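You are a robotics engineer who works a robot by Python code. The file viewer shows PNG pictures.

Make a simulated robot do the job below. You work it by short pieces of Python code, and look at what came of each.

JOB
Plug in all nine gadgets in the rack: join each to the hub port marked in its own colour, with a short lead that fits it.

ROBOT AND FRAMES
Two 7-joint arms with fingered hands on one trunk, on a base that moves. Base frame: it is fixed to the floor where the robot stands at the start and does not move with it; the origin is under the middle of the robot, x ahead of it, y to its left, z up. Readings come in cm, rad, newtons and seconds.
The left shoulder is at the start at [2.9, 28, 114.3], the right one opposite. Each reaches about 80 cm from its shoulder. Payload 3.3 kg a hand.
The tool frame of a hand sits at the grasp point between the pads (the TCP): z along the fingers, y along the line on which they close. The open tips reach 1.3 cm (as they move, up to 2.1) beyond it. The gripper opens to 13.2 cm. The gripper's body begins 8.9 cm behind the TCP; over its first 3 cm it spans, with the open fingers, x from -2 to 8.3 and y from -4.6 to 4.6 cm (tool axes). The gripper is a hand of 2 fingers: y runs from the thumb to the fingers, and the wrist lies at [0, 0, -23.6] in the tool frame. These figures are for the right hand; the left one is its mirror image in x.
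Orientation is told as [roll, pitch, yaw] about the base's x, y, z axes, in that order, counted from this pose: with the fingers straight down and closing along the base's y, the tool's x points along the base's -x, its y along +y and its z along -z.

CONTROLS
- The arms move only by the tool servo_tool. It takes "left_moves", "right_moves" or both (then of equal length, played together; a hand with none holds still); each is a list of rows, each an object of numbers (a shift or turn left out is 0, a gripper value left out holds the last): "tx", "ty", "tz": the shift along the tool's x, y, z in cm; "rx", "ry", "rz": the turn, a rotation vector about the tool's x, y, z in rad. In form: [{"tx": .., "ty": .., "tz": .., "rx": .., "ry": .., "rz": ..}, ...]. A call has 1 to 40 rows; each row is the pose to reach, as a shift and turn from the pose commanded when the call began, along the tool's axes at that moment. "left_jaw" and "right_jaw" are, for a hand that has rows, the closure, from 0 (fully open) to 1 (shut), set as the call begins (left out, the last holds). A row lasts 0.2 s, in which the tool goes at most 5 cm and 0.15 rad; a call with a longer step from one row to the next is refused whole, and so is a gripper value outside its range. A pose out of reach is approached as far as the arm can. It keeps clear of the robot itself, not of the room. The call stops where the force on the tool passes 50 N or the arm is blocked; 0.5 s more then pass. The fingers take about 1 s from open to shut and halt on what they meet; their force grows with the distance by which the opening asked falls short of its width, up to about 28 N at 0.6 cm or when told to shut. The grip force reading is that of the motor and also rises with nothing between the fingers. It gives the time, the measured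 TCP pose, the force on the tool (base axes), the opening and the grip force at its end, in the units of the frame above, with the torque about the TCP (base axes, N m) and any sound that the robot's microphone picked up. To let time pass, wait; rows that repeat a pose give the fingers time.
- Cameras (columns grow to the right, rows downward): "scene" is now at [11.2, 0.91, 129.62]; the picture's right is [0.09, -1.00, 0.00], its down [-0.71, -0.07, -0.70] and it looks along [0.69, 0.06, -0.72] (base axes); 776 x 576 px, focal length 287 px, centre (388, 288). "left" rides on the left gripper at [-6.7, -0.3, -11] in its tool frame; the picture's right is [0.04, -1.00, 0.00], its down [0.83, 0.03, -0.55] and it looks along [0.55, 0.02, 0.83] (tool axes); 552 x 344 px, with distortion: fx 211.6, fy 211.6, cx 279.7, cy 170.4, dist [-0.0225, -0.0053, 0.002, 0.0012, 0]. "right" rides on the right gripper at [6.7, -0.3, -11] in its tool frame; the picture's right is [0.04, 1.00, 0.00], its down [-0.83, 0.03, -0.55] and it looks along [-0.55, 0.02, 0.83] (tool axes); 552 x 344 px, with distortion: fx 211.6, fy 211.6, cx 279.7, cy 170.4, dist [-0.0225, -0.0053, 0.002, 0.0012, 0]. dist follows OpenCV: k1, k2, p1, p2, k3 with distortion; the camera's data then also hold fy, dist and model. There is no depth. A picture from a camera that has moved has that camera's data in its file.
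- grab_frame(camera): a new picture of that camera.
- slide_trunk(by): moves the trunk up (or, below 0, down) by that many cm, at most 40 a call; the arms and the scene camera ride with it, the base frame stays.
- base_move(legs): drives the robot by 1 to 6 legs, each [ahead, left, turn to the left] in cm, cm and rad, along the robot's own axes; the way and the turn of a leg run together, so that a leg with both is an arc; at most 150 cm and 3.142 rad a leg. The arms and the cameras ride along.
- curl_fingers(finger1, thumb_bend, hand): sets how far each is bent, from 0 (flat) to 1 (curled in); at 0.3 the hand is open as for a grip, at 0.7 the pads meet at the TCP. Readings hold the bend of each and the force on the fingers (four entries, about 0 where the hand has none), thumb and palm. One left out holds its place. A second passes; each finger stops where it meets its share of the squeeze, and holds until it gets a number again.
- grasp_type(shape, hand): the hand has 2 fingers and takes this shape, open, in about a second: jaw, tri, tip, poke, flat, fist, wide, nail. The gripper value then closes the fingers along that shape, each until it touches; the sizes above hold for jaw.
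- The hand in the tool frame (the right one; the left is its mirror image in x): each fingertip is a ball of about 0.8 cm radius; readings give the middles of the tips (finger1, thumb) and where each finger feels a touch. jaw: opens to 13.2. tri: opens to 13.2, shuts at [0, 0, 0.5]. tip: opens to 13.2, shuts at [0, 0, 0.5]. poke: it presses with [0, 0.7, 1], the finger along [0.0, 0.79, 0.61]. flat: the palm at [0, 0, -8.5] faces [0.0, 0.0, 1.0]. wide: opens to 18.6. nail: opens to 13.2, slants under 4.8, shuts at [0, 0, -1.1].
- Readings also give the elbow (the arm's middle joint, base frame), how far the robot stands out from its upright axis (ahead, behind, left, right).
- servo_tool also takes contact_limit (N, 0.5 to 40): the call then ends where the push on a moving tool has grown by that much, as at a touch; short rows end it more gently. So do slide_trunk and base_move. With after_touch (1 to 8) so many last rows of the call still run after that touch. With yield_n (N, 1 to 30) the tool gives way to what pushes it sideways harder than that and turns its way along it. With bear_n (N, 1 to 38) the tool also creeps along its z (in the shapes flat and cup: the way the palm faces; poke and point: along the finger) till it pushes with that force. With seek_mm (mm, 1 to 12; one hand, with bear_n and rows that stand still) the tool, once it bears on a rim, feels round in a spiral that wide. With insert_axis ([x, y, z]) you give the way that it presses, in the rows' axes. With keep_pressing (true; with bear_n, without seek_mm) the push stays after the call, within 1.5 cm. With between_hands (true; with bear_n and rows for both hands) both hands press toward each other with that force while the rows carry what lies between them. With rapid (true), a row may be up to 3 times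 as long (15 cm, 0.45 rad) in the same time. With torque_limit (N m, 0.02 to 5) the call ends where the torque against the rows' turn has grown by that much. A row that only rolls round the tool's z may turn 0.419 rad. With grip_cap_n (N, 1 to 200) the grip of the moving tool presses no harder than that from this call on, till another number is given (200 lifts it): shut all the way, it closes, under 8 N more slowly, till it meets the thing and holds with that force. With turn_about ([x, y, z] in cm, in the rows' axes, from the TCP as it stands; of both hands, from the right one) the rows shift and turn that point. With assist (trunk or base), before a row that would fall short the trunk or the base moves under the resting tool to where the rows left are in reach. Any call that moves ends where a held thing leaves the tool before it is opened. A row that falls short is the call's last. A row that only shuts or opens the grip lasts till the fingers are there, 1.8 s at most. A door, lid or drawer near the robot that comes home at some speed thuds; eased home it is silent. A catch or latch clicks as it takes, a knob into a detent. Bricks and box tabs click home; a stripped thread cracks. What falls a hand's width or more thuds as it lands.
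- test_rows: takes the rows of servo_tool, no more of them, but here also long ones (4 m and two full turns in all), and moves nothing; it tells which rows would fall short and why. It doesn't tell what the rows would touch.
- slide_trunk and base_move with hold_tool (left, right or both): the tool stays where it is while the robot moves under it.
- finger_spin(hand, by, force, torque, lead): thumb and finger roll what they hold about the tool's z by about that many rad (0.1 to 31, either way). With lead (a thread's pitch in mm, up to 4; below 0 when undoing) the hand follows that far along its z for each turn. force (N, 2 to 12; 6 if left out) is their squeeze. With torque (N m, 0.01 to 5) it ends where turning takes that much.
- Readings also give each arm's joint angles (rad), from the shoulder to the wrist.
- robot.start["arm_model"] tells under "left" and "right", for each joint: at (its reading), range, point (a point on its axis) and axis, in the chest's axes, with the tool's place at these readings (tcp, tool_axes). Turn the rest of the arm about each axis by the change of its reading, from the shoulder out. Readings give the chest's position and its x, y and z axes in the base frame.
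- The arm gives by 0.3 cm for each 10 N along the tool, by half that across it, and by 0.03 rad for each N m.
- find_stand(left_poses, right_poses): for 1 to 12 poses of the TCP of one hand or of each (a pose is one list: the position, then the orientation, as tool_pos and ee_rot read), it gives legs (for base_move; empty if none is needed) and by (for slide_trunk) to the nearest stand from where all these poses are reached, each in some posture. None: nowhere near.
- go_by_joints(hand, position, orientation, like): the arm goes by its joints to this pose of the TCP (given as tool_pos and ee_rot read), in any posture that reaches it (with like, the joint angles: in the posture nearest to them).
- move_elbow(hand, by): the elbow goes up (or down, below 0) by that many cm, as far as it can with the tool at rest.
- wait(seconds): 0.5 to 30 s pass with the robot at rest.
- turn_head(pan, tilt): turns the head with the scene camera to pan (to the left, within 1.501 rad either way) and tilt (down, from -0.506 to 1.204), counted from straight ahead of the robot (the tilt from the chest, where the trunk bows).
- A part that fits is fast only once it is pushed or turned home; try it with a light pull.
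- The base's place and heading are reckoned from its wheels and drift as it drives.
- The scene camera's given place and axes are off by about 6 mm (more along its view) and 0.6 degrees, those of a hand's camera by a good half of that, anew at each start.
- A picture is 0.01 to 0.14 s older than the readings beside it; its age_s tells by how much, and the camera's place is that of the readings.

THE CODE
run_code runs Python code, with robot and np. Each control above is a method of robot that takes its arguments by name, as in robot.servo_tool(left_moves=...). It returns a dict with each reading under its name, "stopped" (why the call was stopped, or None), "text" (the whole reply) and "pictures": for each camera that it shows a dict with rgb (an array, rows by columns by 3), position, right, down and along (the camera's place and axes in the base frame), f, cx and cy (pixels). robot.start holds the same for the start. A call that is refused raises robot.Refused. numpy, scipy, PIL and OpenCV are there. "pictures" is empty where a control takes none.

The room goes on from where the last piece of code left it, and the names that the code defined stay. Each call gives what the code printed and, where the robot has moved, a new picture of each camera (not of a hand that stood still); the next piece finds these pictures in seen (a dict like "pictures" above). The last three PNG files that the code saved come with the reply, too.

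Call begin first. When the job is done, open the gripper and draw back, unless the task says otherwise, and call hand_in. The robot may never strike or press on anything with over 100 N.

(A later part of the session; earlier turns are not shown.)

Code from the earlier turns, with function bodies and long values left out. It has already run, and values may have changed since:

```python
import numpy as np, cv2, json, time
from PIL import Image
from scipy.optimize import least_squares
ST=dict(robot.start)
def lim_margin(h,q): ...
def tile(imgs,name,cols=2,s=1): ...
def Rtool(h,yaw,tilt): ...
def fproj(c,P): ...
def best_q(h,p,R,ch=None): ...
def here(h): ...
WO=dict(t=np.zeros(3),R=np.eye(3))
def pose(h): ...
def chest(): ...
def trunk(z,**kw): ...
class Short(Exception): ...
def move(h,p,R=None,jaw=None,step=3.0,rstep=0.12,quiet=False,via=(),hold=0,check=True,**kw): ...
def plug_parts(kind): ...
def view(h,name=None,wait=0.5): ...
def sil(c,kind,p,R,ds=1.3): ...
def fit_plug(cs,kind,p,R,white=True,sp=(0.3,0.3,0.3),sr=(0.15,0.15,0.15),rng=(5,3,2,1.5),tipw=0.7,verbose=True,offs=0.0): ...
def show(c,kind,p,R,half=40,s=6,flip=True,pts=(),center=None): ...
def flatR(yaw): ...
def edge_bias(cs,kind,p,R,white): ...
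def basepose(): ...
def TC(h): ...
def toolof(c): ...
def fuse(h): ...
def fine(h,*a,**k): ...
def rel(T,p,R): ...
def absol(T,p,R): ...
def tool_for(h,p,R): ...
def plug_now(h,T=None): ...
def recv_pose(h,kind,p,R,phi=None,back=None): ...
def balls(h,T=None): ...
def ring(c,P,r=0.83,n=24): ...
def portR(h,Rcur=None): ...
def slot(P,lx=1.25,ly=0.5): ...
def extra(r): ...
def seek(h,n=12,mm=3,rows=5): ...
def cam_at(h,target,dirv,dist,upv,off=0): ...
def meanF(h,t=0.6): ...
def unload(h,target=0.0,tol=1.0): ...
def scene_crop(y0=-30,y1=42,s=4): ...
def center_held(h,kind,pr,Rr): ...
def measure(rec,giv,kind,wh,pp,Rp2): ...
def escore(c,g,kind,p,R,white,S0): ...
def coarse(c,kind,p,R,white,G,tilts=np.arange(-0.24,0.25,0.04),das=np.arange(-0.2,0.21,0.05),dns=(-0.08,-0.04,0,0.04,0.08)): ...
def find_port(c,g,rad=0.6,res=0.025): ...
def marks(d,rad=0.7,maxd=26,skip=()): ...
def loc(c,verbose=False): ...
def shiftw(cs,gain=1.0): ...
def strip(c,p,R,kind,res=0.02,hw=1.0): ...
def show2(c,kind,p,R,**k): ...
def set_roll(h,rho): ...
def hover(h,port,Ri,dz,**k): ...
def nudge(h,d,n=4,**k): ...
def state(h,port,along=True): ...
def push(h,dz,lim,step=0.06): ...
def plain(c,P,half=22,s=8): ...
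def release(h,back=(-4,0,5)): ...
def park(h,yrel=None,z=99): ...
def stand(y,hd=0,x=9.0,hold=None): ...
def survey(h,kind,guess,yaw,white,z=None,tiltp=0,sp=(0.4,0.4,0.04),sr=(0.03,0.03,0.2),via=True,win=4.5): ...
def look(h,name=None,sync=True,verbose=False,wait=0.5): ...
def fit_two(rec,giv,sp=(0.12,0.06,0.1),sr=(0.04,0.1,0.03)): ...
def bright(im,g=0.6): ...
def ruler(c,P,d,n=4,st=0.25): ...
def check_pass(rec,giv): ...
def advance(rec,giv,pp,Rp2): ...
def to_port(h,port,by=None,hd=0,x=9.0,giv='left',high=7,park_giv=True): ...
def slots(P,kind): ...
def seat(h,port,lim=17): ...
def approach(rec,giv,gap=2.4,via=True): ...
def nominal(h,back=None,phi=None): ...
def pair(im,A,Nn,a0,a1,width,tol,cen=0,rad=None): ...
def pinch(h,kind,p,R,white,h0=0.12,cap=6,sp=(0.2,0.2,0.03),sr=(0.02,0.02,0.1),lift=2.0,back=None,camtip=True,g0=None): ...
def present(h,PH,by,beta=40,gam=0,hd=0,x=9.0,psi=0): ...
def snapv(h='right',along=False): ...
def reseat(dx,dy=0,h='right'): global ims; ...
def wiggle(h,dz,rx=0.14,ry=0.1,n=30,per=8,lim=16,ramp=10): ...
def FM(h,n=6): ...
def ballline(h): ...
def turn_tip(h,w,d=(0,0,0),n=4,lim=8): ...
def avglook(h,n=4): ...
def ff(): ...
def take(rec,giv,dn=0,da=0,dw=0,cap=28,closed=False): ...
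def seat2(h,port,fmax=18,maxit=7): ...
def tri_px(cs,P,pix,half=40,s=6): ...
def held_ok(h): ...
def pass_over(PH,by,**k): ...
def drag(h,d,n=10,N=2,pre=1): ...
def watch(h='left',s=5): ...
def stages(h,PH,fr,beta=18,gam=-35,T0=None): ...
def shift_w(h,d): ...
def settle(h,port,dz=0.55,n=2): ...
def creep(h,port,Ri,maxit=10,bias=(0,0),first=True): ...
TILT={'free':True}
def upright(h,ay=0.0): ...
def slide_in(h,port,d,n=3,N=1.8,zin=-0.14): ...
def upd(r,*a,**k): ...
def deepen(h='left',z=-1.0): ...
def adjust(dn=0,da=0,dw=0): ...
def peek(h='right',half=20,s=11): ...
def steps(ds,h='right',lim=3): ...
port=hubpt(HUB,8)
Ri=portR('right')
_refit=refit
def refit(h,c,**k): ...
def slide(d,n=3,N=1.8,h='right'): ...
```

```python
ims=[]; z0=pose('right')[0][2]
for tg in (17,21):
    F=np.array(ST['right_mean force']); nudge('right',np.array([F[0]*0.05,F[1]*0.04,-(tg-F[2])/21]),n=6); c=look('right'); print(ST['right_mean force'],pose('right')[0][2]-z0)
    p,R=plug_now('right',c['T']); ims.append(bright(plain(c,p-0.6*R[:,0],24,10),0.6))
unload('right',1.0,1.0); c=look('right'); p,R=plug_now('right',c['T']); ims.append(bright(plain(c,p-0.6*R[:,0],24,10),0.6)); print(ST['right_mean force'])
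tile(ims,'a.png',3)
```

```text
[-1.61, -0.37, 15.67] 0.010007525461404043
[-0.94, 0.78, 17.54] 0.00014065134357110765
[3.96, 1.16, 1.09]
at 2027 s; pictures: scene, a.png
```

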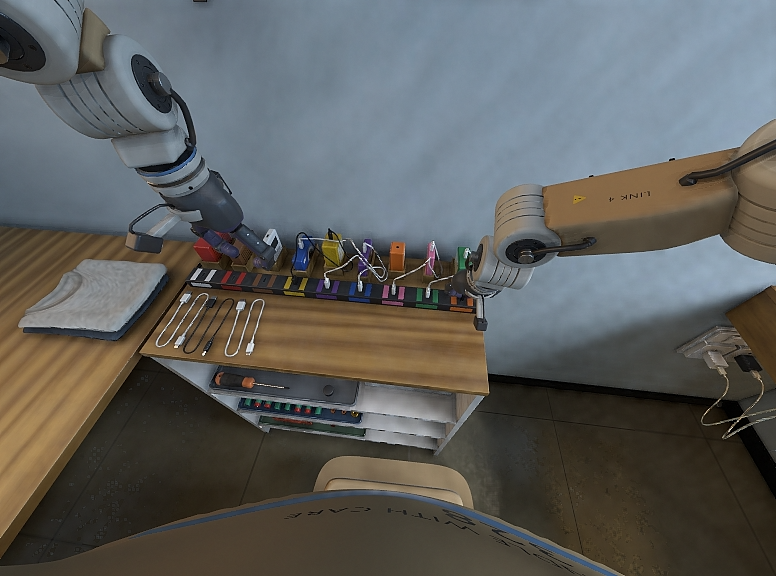

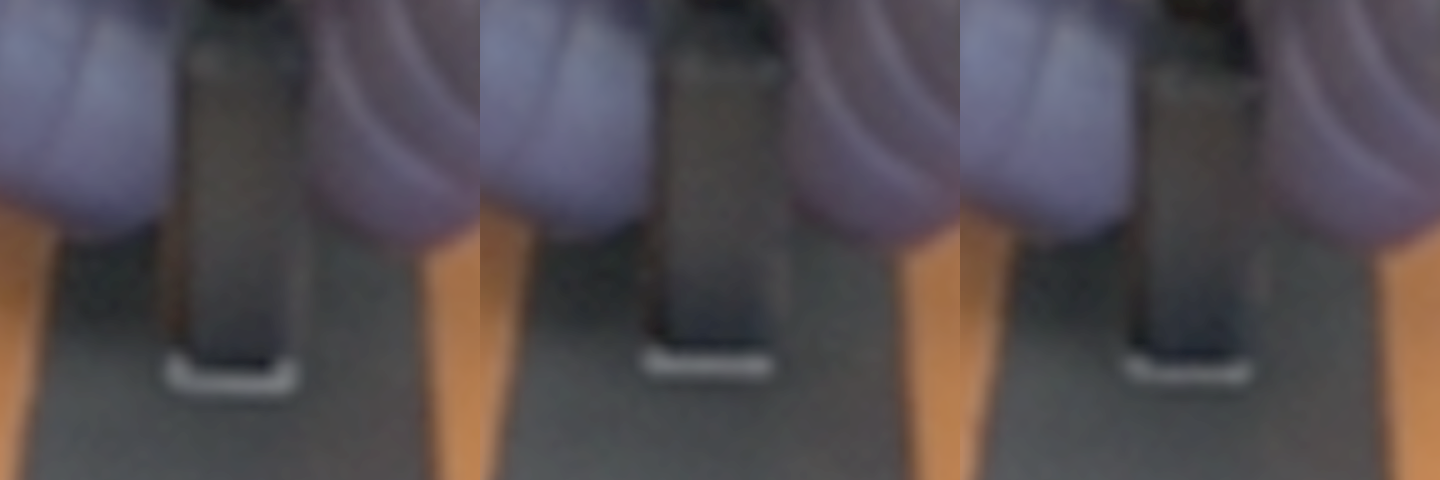

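```python
nudge('right',np.array([0.12,0.03,0]))
release('right',back=(-2.5,0,8)); TILT['skip']=False; TILT['free']=True
Rg=Rtool('right',60,35)
print(best_q('right',(52,-42,84),Rg))
move('right',(52,-42,86),Rg,via=[((52,-32,92),None)],step=2,contact_limit=3); c=look('right')
Image.fromarray(cv2.resize(bright(c['rgb'],0.7)[::-1,::-1],None,fx=2.5,fy=2.5,interpolation=cv2.INTER_CUBIC)).save('a.png')
```

```text
right pos [ 54.83 -24.98  90.61] rot [ 0.017 -0.46  -0.027] F [-0.1, -0.4, 0.4] gap 2.17 grip 0.0 q [ 1.98  0.2  -1.99  1.89 -1.17 -0.22  1.68] | stop: None
[ 1.397  1.165 -1.613  1.785 -0.809  0.141 -0.444]
right pos [ 51.97 -42.    85.86] rot [ 0.003 -0.616  1.045] F [-0.3, -0.4, -1.0] gap 2.17 grip 0.0 q [ 1.81  1.15 -2.12  1.85 -0.62  0.2  -0.32] | stop: None
at 2054 s; pictures: scene, right, a.png
```

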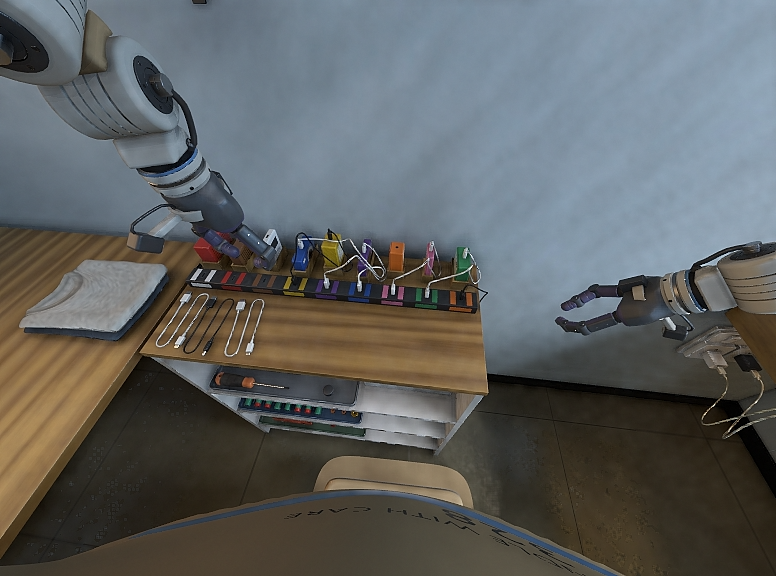

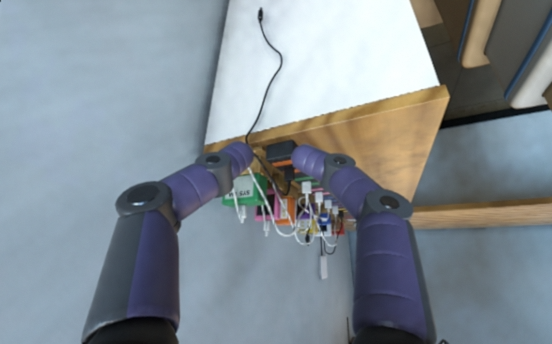

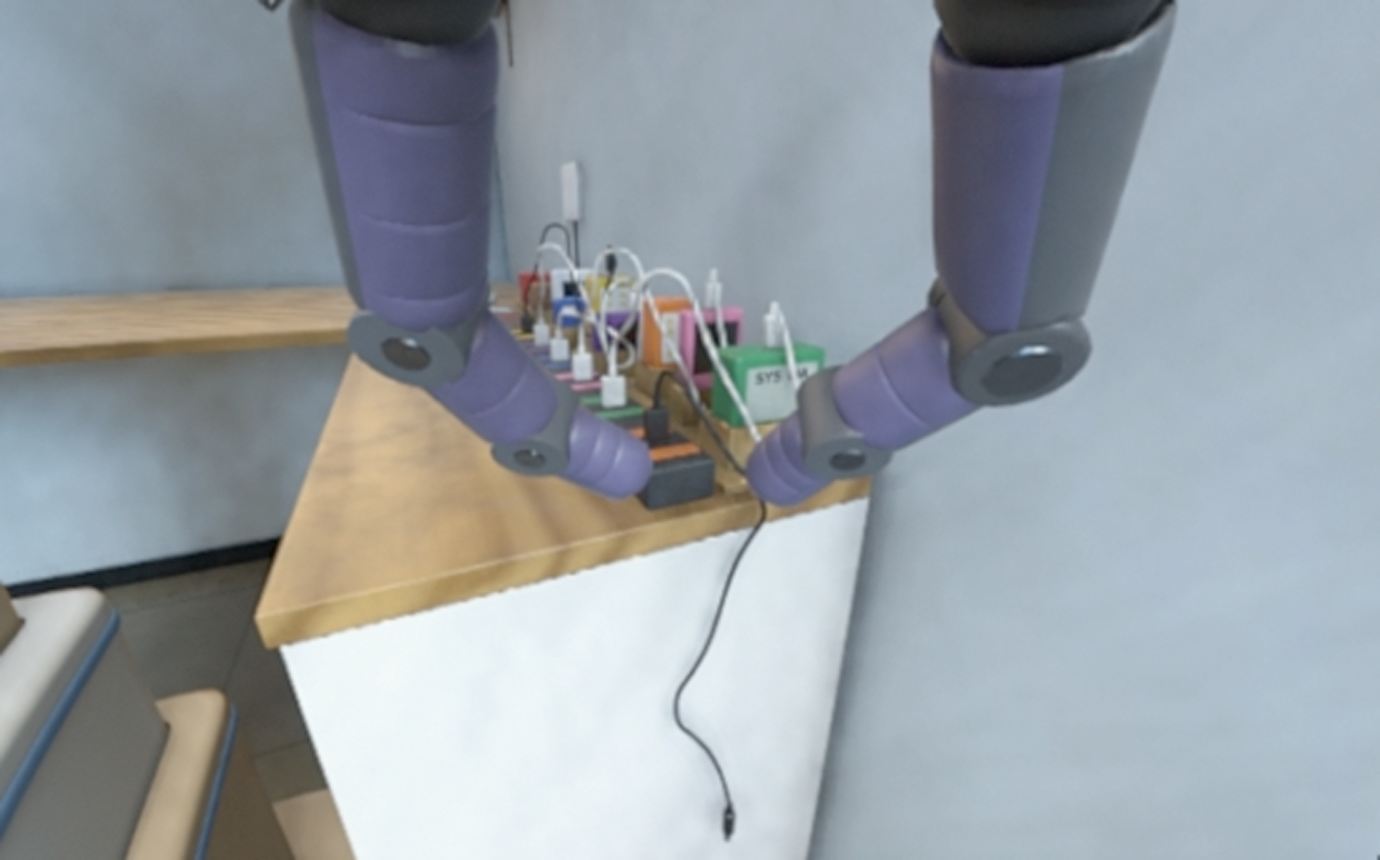

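```python
c1=c
Rg=Rtool('right',85,30)
for P_ in ((60,-42,72),(60,-42,76),(58,-42,78)):
    try:
        move('right',P_,Rg,step=2,contact_limit=3); break
    except Short as e: print('short',P_)
c2=look('right')
Image.fromarray(cv2.resize(bright(c2['rgb'],0.8),None,fx=2.5,fy=2.5,interpolation=cv2.INTER_CUBIC)).save('a.png')
print(chest())
```

```text
right pos [ 60.2  -41.96  71.86] rot [-0.002 -0.525  1.483] F [-0.3, 0.7, 0.0] gap 2.17 grip 0.1 q [ 1.36  0.43 -2.31  0.59 -0.39  0.92 -0.75] | stop: None
(array([ 10.388, -11.894, 116.942]), array([[ 0.999,  0.008,  0.037],
       [-0.008,  1.   ,  0.   ],
       [-0.037, -0.   ,  0.999]]))
at 2064 s; pictures: scene, right, a.png
```

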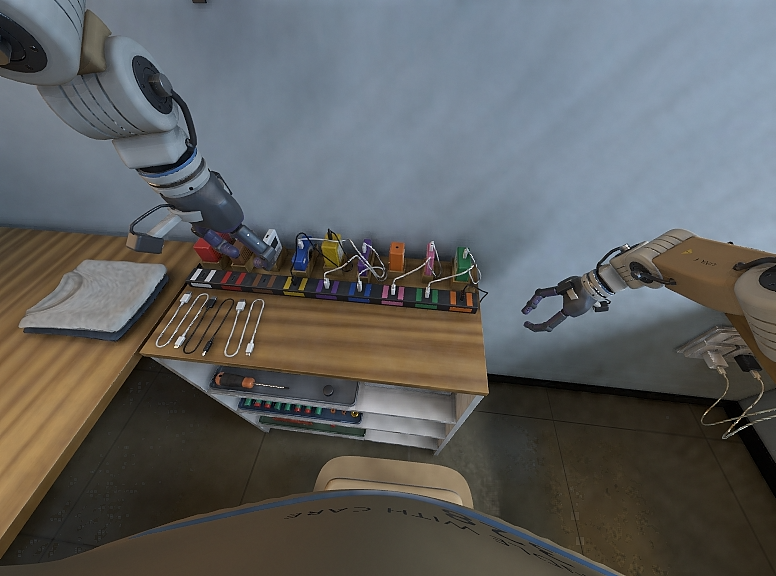

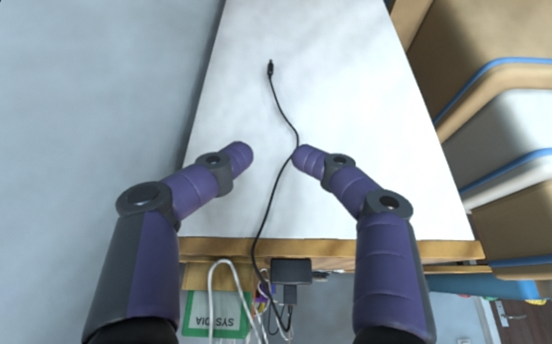

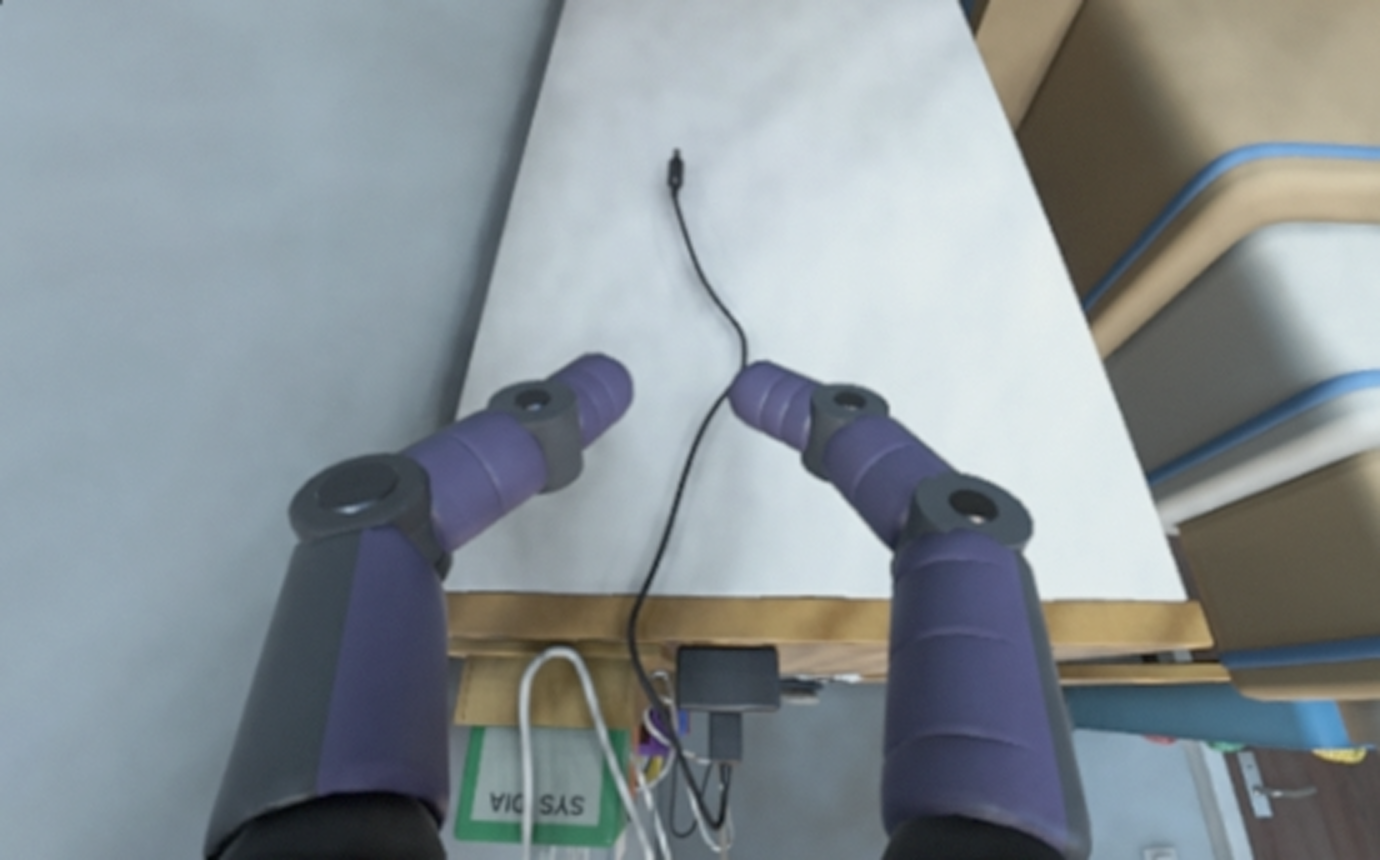

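```python
def tri(cs,uv,P0):
    s_=least_squares(lambda X:np.concatenate([fproj(c,X)[0]-u for c,u in zip(cs,np.array(uv,float))]),np.array(P0,float)); return s_.x,np.abs(s_.fun).max()
print(tri([c1,c2],[(260.3,8.3),(270.5,59.7)],(64,-30,52)),tri([c1,c2],[(260.3,20.3),(269.7,76.5)],(64,-30,54)))
# panel's top front corner (under the top board)
print(tri([c1,c2],[(551-282/2.5,343-645/2.5),(1185/2.5,600/2.5)],(40,-29,74)), 'board corner',tri([c1,c2],[(551-257/2.5,343-620/2.5),(1212/2.5,645/2.5)],(40,-29,76)))
Rg=Rtool('right',90,30); ch=chest()
for dz in (0,-6,-10,-14,-18,-22):
    o=[]
    for by in (-12,-20,-30):
        q=best_q('right',(62.5,-31,55),Rg,(ch[0]+[0,by+11.9,dz],ch[1])); o.append(None if q is None else round(float(lim_margin('right',q).min()),2))
    print(dz,o)
print(robot.find_stand(right_poses=[[62.5+0.8,-31-1,55,0,-0.52,1.57]])['text'][:600])
```

```text
(array([ 62.307, -31.031,  47.887]), np.float64(0.41690846809139614)) (array([ 62.249, -30.833,  51.327]), np.float64(0.2046857453101829))
(array([ 39.958, -28.754,  74.161]), np.float64(0.1765900130136231)) board corner (array([ 39.537, -28.945,  75.879]), np.float64(1.0414618739406762))
0 [None, None, None]
-6 [None, None, None]
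-10 [None, None, None]
-14 [None, None, None]
-18 [0.2, 0.1, None]
-22 [0.34, 0.32, None]
legs: []
by: -40.0
at 2064 s; pictures: scene
```

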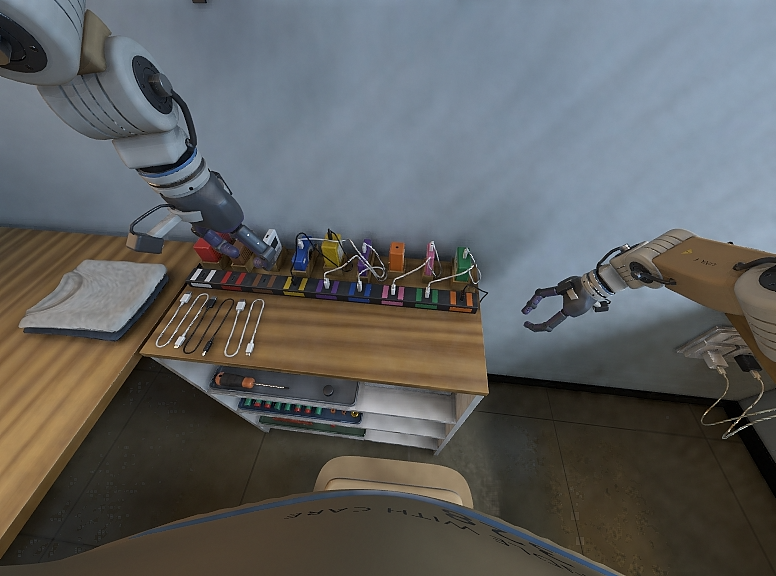

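```python
cs=[]
for P_ in ((38,-45,78),(34,-45,66)):
    try:
        move('right',P_,Rtool('right',90,35),step=2.5,contact_limit=3); cs.append(look('right'))
    except Short as e: print('short',P_,str(e)[:200])
def gridon(c,pts,col=(255,0,0),s=2):
    im=cv2.resize(bright(c['rgb'],0.8),None,fx=s,fy=s,interpolation=cv2.INTER_CUBIC)
    for u in fproj(c,np.array(pts,float)):
        if np.all(np.abs(u)<2000): cv2.circle(im,(int(u[0]*s+s/2),int(u[1]*s+s/2)),2,col,-1)
    return im[::-1,::-1]
pts=[(x,-24,z) for x in (24,29,34,39.5) for z in range(20,80,5)]
tile([gridon(c,pts,s=2)[:, 150:950] for c in cs],'a.png',2); print(ST['stands out'])
```

```text
right pos [ 37.63 -45.24  78.28] rot [ 0.014 -0.605  1.563] F [-0.5, 0.6, 0.6] gap 2.17 grip 0.1 q [ 1.61  1.32 -2.14  1.87 -0.73  0.37 -1.04] | stop: None
right pos [ 34.54 -45.    66.03] rot [ 0.001 -0.613  1.572] F [-0.3, -0.2, -0.3] gap 2.17 grip 0.2 q [ 1.17  1.14 -2.18  1.61 -0.32  0.35 -1.14] | stop: None
[42.0, 29.6, 49.7, 60.4]
at 2084 s; pictures: scene, right, a.png
```

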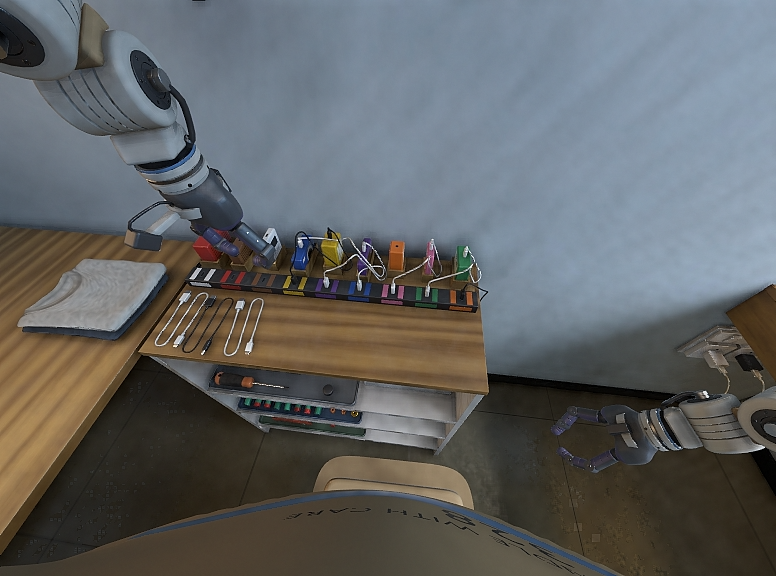

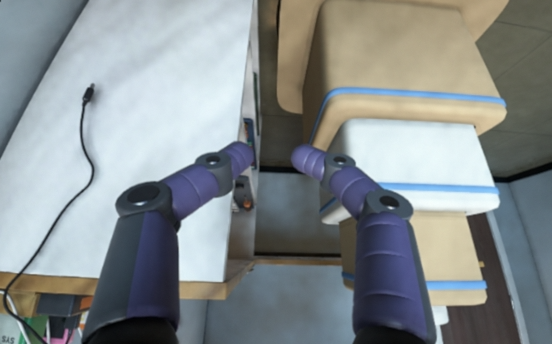

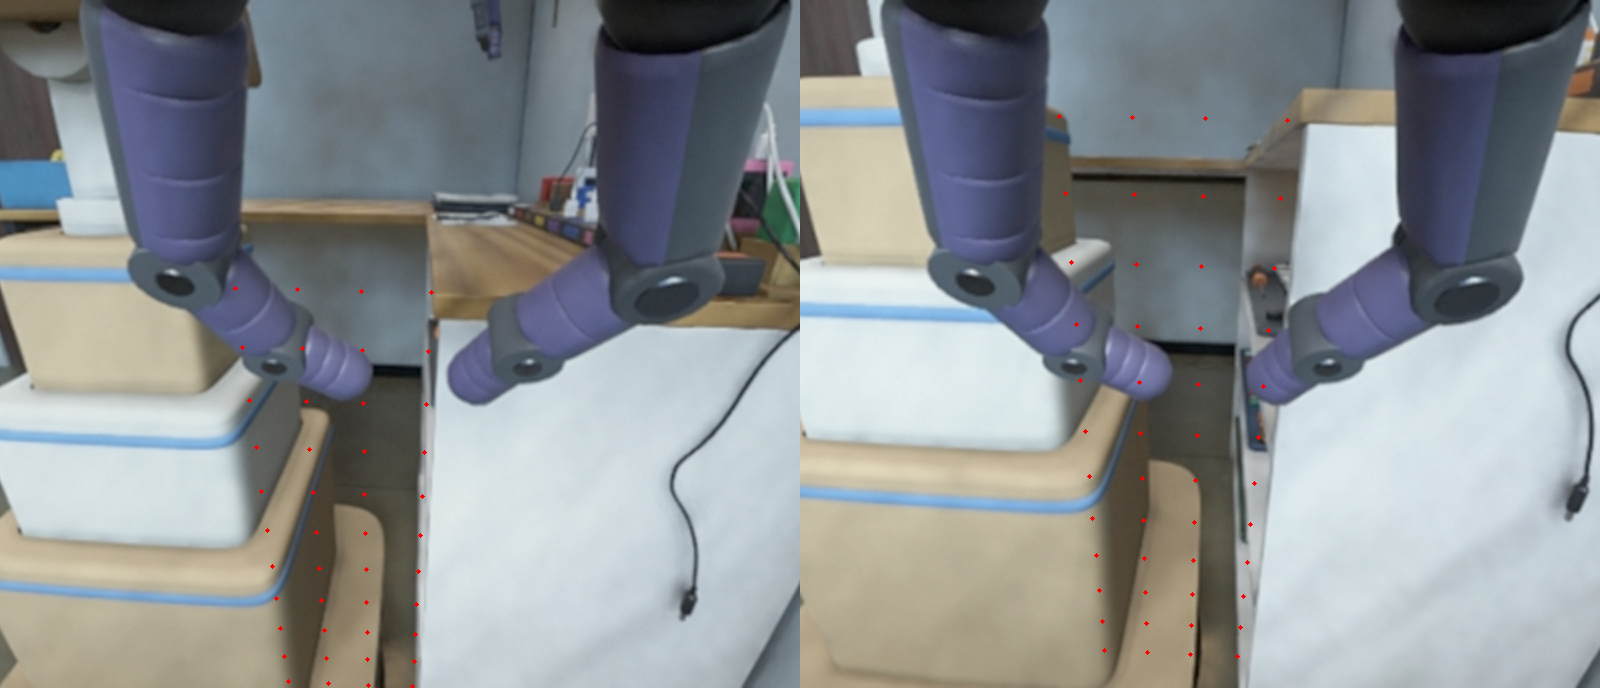

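```python
import inspect
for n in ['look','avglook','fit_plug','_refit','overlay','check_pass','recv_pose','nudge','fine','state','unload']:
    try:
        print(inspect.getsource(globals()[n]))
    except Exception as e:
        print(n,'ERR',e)
print(ST.keys())
print(pose('left'),pose('right'),basepose(),chest())
c=look('right'); Image.fromarray(c['rgb']).resize((1104,688)).save('r.png')
s=robot.grab_frame(camera='scene')['pictures']['scene']; Image.fromarray(s['rgb']).save('s.png')
```

```text
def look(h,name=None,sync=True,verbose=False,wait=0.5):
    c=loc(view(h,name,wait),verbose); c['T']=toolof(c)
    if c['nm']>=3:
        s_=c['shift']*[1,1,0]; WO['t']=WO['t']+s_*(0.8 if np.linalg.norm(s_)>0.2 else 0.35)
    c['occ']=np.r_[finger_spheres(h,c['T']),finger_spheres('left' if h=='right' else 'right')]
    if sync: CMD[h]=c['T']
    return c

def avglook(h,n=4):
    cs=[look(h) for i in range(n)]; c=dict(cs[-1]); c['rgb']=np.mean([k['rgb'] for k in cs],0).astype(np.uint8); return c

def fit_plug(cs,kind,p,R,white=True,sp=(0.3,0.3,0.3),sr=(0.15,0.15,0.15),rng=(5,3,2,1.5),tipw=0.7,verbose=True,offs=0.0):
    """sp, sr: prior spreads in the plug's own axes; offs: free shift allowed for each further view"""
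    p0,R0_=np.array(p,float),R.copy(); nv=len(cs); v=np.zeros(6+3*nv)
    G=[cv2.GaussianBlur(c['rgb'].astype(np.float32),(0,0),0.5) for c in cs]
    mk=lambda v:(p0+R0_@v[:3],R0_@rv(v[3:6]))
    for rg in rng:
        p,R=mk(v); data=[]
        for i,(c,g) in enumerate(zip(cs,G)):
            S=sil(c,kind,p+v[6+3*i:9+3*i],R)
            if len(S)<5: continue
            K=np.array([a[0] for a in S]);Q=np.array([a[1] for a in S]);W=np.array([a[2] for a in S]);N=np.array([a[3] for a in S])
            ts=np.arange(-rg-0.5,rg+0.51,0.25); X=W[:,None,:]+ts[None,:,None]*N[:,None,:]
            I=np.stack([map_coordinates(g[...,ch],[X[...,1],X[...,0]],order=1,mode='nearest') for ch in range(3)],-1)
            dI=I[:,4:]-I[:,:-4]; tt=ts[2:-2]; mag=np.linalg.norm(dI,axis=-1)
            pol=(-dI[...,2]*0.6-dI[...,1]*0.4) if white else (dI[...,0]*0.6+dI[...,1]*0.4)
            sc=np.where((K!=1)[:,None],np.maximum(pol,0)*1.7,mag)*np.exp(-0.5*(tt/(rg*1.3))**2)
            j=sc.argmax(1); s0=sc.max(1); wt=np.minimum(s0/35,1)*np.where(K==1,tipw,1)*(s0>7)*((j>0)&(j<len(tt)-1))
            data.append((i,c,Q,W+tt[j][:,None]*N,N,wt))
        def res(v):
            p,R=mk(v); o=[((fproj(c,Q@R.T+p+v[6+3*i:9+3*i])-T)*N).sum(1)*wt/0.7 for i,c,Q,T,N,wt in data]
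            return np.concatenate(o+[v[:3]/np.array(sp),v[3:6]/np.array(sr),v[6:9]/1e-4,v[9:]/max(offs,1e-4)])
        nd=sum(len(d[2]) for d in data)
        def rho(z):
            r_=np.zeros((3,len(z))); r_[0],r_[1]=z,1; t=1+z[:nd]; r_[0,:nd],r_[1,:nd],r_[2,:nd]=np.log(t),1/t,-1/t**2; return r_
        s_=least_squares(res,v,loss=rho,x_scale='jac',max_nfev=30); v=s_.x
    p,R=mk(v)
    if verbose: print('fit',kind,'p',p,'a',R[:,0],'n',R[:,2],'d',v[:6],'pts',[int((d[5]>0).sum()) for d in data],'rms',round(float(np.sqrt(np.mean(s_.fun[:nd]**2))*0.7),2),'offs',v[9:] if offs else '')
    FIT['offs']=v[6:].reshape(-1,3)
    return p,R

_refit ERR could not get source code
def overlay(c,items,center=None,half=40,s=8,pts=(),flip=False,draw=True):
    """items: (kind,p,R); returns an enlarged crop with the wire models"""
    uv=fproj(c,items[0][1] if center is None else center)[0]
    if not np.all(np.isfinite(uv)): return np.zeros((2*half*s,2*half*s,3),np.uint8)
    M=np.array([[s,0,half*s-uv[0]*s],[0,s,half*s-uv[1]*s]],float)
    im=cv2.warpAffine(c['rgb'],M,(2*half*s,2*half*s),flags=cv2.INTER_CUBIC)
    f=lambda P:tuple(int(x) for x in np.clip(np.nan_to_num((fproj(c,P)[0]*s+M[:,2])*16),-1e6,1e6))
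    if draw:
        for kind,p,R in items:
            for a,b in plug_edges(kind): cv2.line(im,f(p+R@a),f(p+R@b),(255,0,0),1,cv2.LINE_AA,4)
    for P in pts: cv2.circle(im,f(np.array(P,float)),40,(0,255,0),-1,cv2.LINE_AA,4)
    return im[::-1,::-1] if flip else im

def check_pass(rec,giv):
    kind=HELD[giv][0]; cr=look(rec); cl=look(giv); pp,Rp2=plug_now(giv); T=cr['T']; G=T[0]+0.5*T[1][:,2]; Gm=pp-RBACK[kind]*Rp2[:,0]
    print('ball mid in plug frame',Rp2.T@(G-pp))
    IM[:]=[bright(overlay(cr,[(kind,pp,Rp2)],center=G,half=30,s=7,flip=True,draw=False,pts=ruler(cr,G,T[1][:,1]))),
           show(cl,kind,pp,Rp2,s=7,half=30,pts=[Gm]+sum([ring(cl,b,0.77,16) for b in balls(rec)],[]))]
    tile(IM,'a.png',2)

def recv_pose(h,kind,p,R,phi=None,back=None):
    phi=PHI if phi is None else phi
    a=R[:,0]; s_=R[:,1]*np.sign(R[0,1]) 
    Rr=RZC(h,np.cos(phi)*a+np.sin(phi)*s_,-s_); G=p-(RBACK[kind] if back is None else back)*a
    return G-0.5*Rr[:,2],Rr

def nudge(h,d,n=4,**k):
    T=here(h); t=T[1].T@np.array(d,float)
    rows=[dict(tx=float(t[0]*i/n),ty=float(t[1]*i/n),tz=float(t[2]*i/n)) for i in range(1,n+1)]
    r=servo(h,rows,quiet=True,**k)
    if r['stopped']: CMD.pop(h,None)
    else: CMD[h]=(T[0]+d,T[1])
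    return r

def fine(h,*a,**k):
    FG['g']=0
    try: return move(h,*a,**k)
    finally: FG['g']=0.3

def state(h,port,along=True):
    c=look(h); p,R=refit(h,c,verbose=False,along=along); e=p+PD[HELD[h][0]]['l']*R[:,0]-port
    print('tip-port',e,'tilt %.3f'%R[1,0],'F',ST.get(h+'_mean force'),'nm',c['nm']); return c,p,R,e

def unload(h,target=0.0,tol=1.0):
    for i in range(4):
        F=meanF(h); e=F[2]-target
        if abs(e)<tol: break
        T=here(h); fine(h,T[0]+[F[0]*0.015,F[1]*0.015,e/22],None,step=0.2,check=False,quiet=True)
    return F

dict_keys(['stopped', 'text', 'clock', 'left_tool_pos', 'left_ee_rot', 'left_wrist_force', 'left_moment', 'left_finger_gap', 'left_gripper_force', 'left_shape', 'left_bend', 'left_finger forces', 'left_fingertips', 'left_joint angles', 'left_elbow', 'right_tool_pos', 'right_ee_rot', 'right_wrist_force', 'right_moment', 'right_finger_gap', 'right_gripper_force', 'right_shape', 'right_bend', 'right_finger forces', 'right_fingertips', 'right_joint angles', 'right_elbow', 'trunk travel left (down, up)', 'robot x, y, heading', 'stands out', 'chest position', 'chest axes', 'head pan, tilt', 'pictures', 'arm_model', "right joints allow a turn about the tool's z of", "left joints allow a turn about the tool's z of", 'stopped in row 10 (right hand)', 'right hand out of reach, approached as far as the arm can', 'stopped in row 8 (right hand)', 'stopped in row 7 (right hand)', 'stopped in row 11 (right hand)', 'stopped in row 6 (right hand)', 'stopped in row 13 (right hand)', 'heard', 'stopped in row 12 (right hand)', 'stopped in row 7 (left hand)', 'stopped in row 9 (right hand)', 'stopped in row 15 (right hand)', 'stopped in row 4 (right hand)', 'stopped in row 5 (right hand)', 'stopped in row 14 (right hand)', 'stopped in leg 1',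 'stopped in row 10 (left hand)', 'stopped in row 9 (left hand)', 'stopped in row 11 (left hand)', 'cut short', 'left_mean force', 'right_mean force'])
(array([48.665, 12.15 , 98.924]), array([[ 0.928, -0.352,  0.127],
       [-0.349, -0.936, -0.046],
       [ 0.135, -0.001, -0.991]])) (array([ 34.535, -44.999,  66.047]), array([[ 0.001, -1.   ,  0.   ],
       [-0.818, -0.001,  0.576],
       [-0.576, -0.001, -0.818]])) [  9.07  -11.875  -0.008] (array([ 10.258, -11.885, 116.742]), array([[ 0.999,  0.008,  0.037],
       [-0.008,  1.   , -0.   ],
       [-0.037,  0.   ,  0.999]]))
at 2088 s; pictures: scene, r.png, s.png
```

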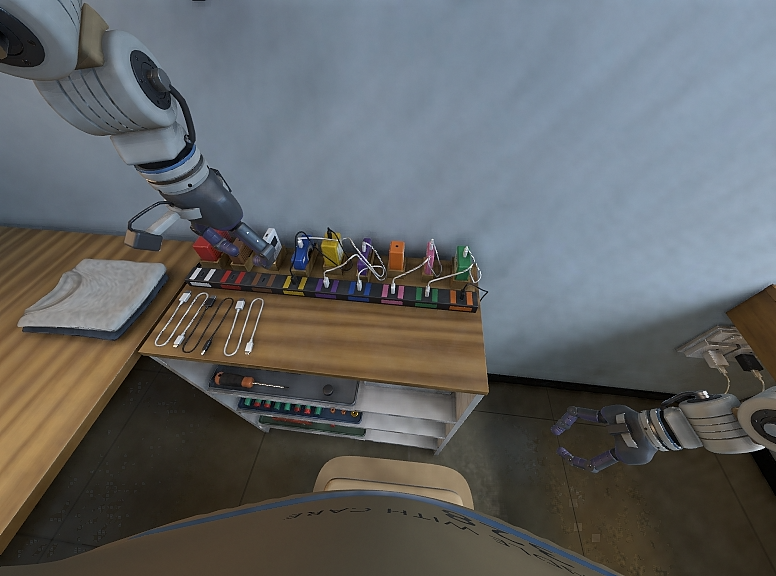

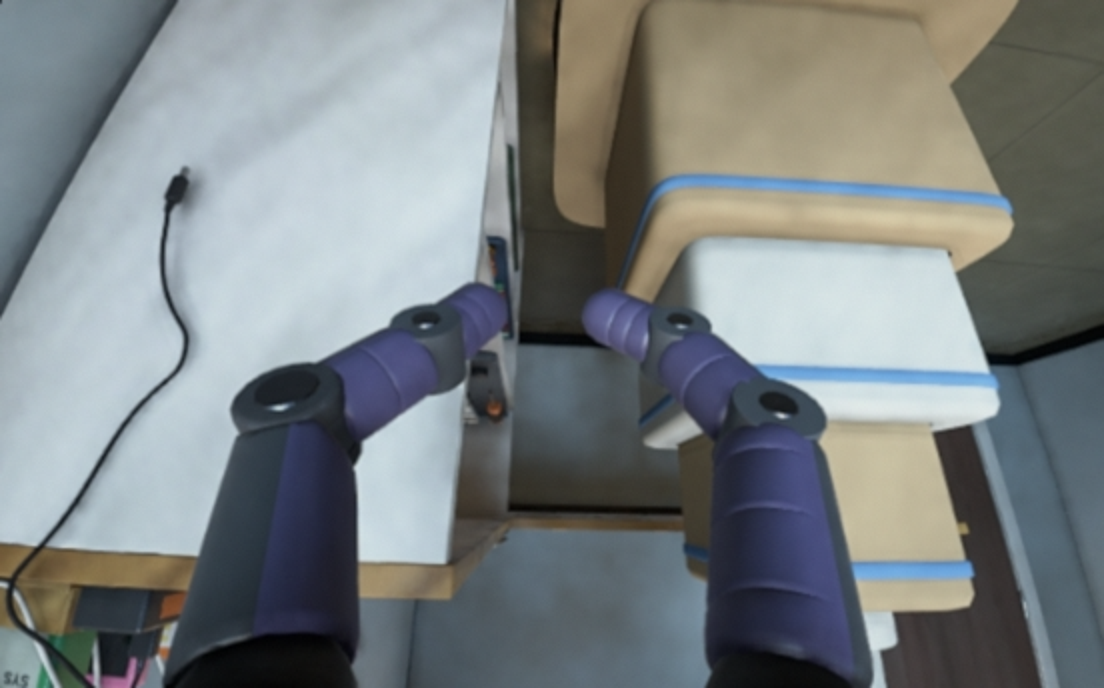

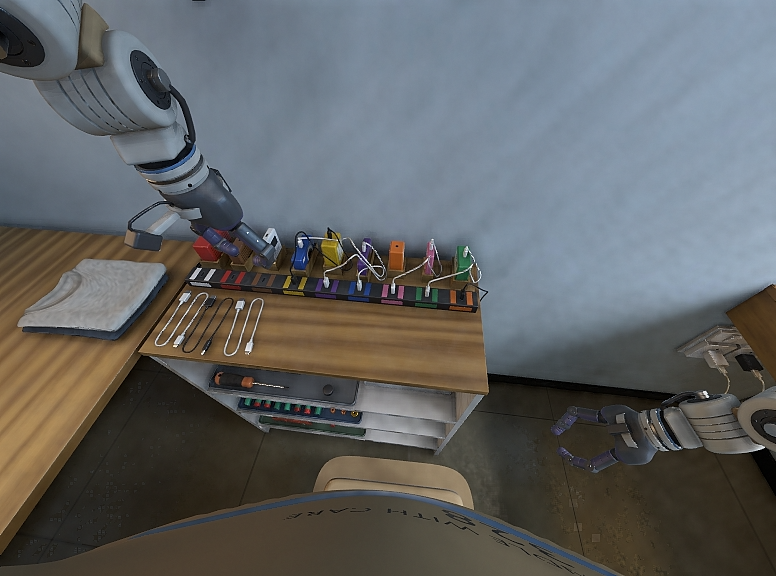

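```python
print(ST['head pan, tilt'],ST['right_elbow'],ST['left_elbow'],ST['trunk travel left (down, up)'],ST['stands out'])
hp=ST['head pan, tilt']
r=upd(robot.turn_head(pan=-1.1,tilt=0.8))
s=robot.grab_frame(camera='scene')['pictures']['scene']; Image.fromarray(s['rgb']).save('s.png'); print(s['position'],s['along'])
r=upd(robot.turn_head(pan=float(hp[0]),tilt=float(hp[1])))
```

```text
[0.099, 0.901] [24.11, -66.53, 109.08] [33.97, 30.02, 130.52] [-45.1, 31.0] [42.0, 29.6, 49.7, 60.4]
[ 16.01 -20.58 131.95] [ 0.306 -0.625 -0.718]
at 2093 s; pictures: scene, s.png
```

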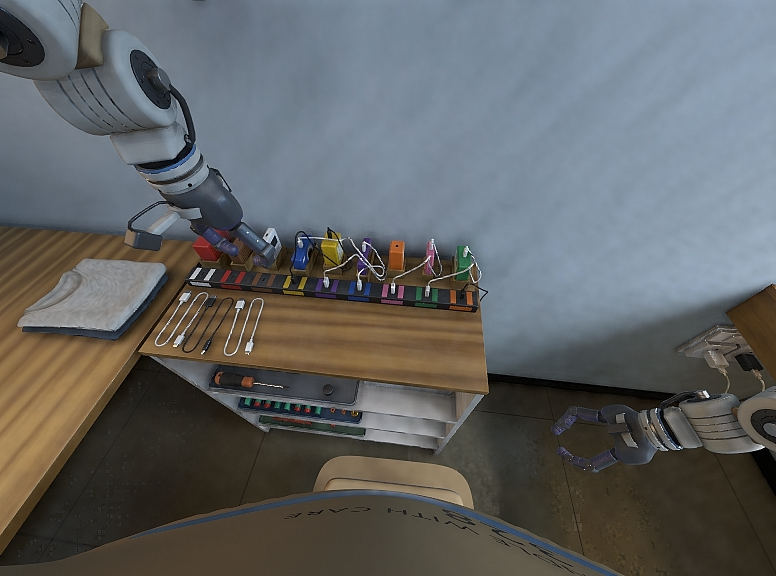

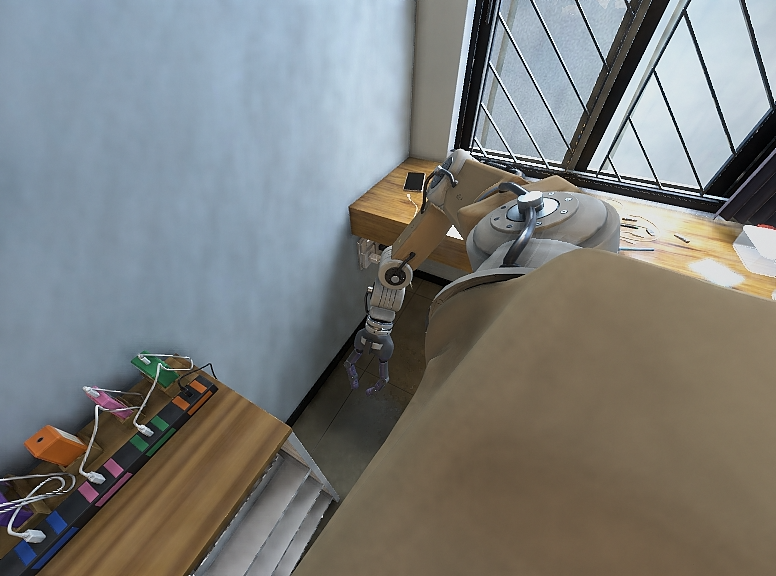

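```python
def ray(s,u,v):
    d=np.array(s['along'])+(u-s['cx'])/s['f']*np.array(s['right'])+(v-s['cy'])/s['f']*np.array(s['down']); return np.array(s['position']),d
for uv in [(349,207),(351,234),(410,158)]:
    o,d=ray(s,*uv); print(o+d*(74.5-o[0])/d[0])
o,d=ray(s,349,207); z=(o+d*(74.5-o[0])/d[0])[2]
for uv in [(465,250),(770,300)]:
    o,d=ray(s,*uv); print(o+d*(z-o[2])/d[2])
print(WO)
```

```text
[  74.5   -104.855   73.158]
[  74.5   -104.222   60.777]
[  74.5   -166.189   70.47 ]
[ 26.134 -98.647  73.158]
[ -55.359 -114.481   73.158]
{'t': array([-0.649,  0.903, -0.018]), 'R': array([[ 1.   , -0.006,  0.   ],
       [ 0.006,  1.   ,  0.001],
       [-0.   , -0.001,  1.   ]])}
at 2093 s; pictures: none, as the robot has not moved
```

```python
T=here('left'); move('left',T[0]+[0,3,7],None,quiet=True)
r=trunk(105,hold_tool='both',contact_limit=8); print(ST['right_elbow'],ST['left_elbow'],pose('left')[0],pose('right')[0],chest()[1])
r=trunk(94,hold_tool='both',contact_limit=8); print(ST['right_elbow'],ST['left_elbow'],pose('left')[0],pose('right')[0],chest()[1],ST['stands out'])
```

```text
chest [ 11.298 -11.908 105.112] None
[18.47, -69.43, 102.64] [26.22, 24.82, 129.67] [ 48.477  15.205 106.072] [ 34.465 -45.     66.007] [[ 0.996  0.008  0.089]
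 [-0.008  1.    -0.001]
 [-0.089  0.     0.996]]
chest [ 11.718 -11.978 101.712] None
[16.78, -69.87, 100.07] [24.88, 21.88, 128.12] [ 48.447  15.204 106.112] [ 34.445 -45.06   65.997] [[ 0.994  0.008  0.111]
 [-0.008  1.    -0.001]
 [-0.111  0.001  0.994]] [41.9, 29.6, 41.9, 63.5]
at 2108 s; pictures: scene, left
```

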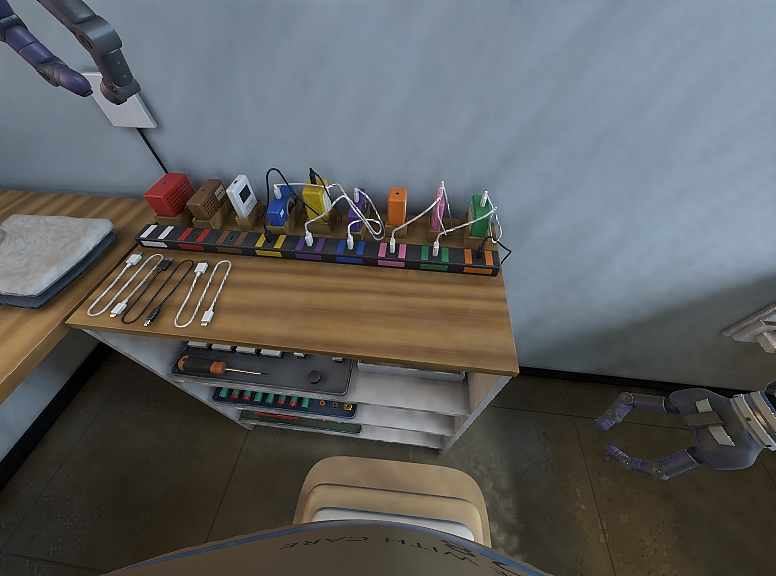

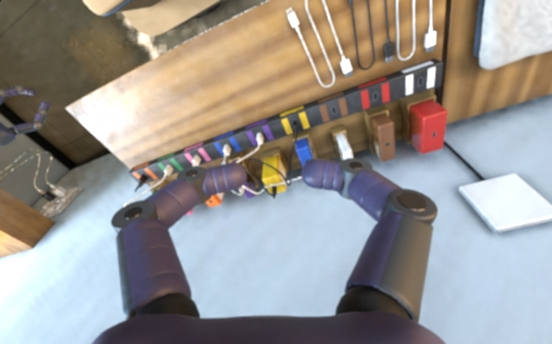

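```python
print([l for l in r['text'].split('\n') if 'short' in l])
move('left',(45,18,95),Rtool('left',-20,25),quiet=True)
r=trunk(94,hold_tool='both',contact_limit=8); print(ST['right_elbow'],ST['left_elbow'],pose('left')[0],pose('right')[0],chest()[1],ST['stands out'])
print([l for l in r['text'].split('\n') if 'short' in l])
for tl in (25,30,35):
  for yw in (90,80,70):
    R=Rtool('right',yw,tl); q=best_q('right',np.array([62.25,-30.8,50.4])-0.5*R[:,2],R); print(tl,yw,None if q is None else np.round(lim_margin('right',q),2))
```

```text
[]
chest [ 12.478 -11.917  96.912] None
[15.42, -70.14, 96.01] [22.6, 37.42, 114.06] [44.781 17.974 94.61 ] [ 34.455 -45.01   66.007] [[ 0.989  0.008  0.146]
 [-0.008  1.    -0.001]
 [-0.146 -0.     0.989]] [37.7, 29.6, 57.1, 63.6]
[]
25 90 [1.51 0.45 0.37 0.51 0.81 1.27 2.17]
25 80 [1.52 0.58 0.61 0.71 0.71 1.54 2.23]
25 70 [1.57 0.67 0.78 0.88 0.68 1.77 2.36]
30 90 [1.54 0.48 0.37 0.47 0.9  1.17 2.19]
30 80 [1.56 0.62 0.66 0.71 0.76 1.49 2.19]
30 70 [1.6  0.73 0.8  0.92 0.76 1.73 2.33]
35 90 [1.59 0.49 0.33 0.41 1.06 1.06 2.26]
35 80 [1.59 0.65 0.66 0.69 0.84 1.41 2.18]
35 70 [1.65 0.78 0.85 0.92 0.82 1.69 2.29]
at 2114 s; pictures: scene, left
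```

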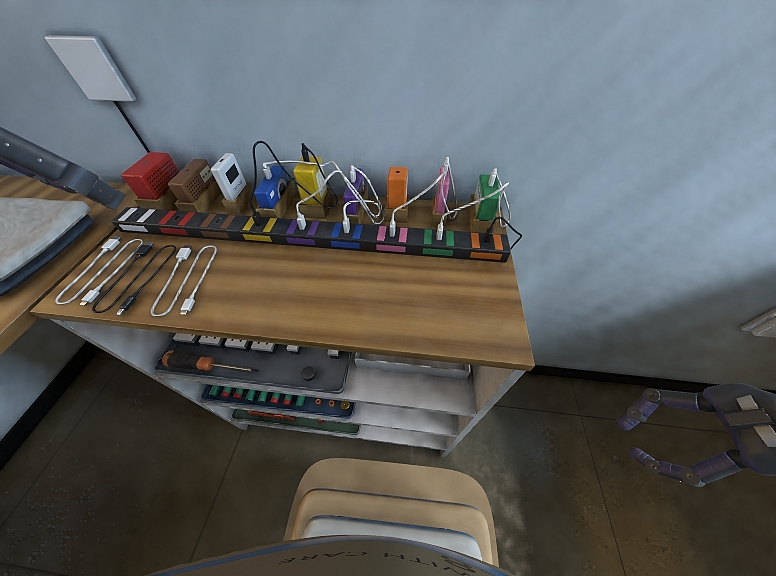

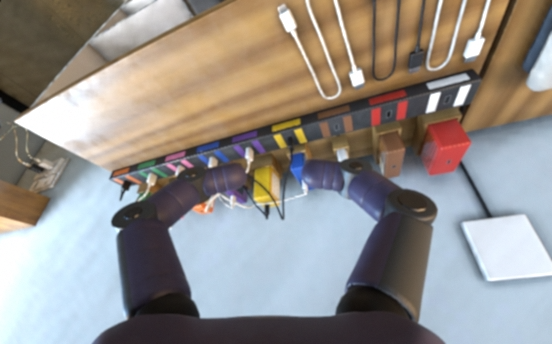

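```python
Rg=Rtool('right',78,32); G0=np.array([62.25,-30.8,50.4])
move('right',(50,-42,58),Rg,step=2.5,contact_limit=4); c1=look('right')
move('right',G0-7*Rg[:,2]+[0,-1.5,0],Rg,step=2,contact_limit=4); c2=look('right')
tile([plain(c1,G0,40,6),plain(c2,G0,40,6)],'a.png',2)
print(fproj(c1,G0),fproj(c2,G0))
```

```text
right pos [ 50.05 -41.77  57.98] rot [ 0.002 -0.557  1.363] F [0.2, 0.1, 0.1] gap 2.17 grip 0.0 q [ 1.54  1.09 -1.85  1.69 -0.75  0.26 -0.76] | stop: None
right pos [ 61.32 -35.98  56.36] rot [ 0.007 -0.565  1.36 ] F [-0.6, 0.0, 0.3] gap 2.17 grip 0.0 q [ 1.52  0.62 -1.85  1.08 -0.76  0.47 -0.78] | stop: None
[[199.657 153.561]] [[276.159 128.109]]
at 2131 s; pictures: scene, right, a.png
```

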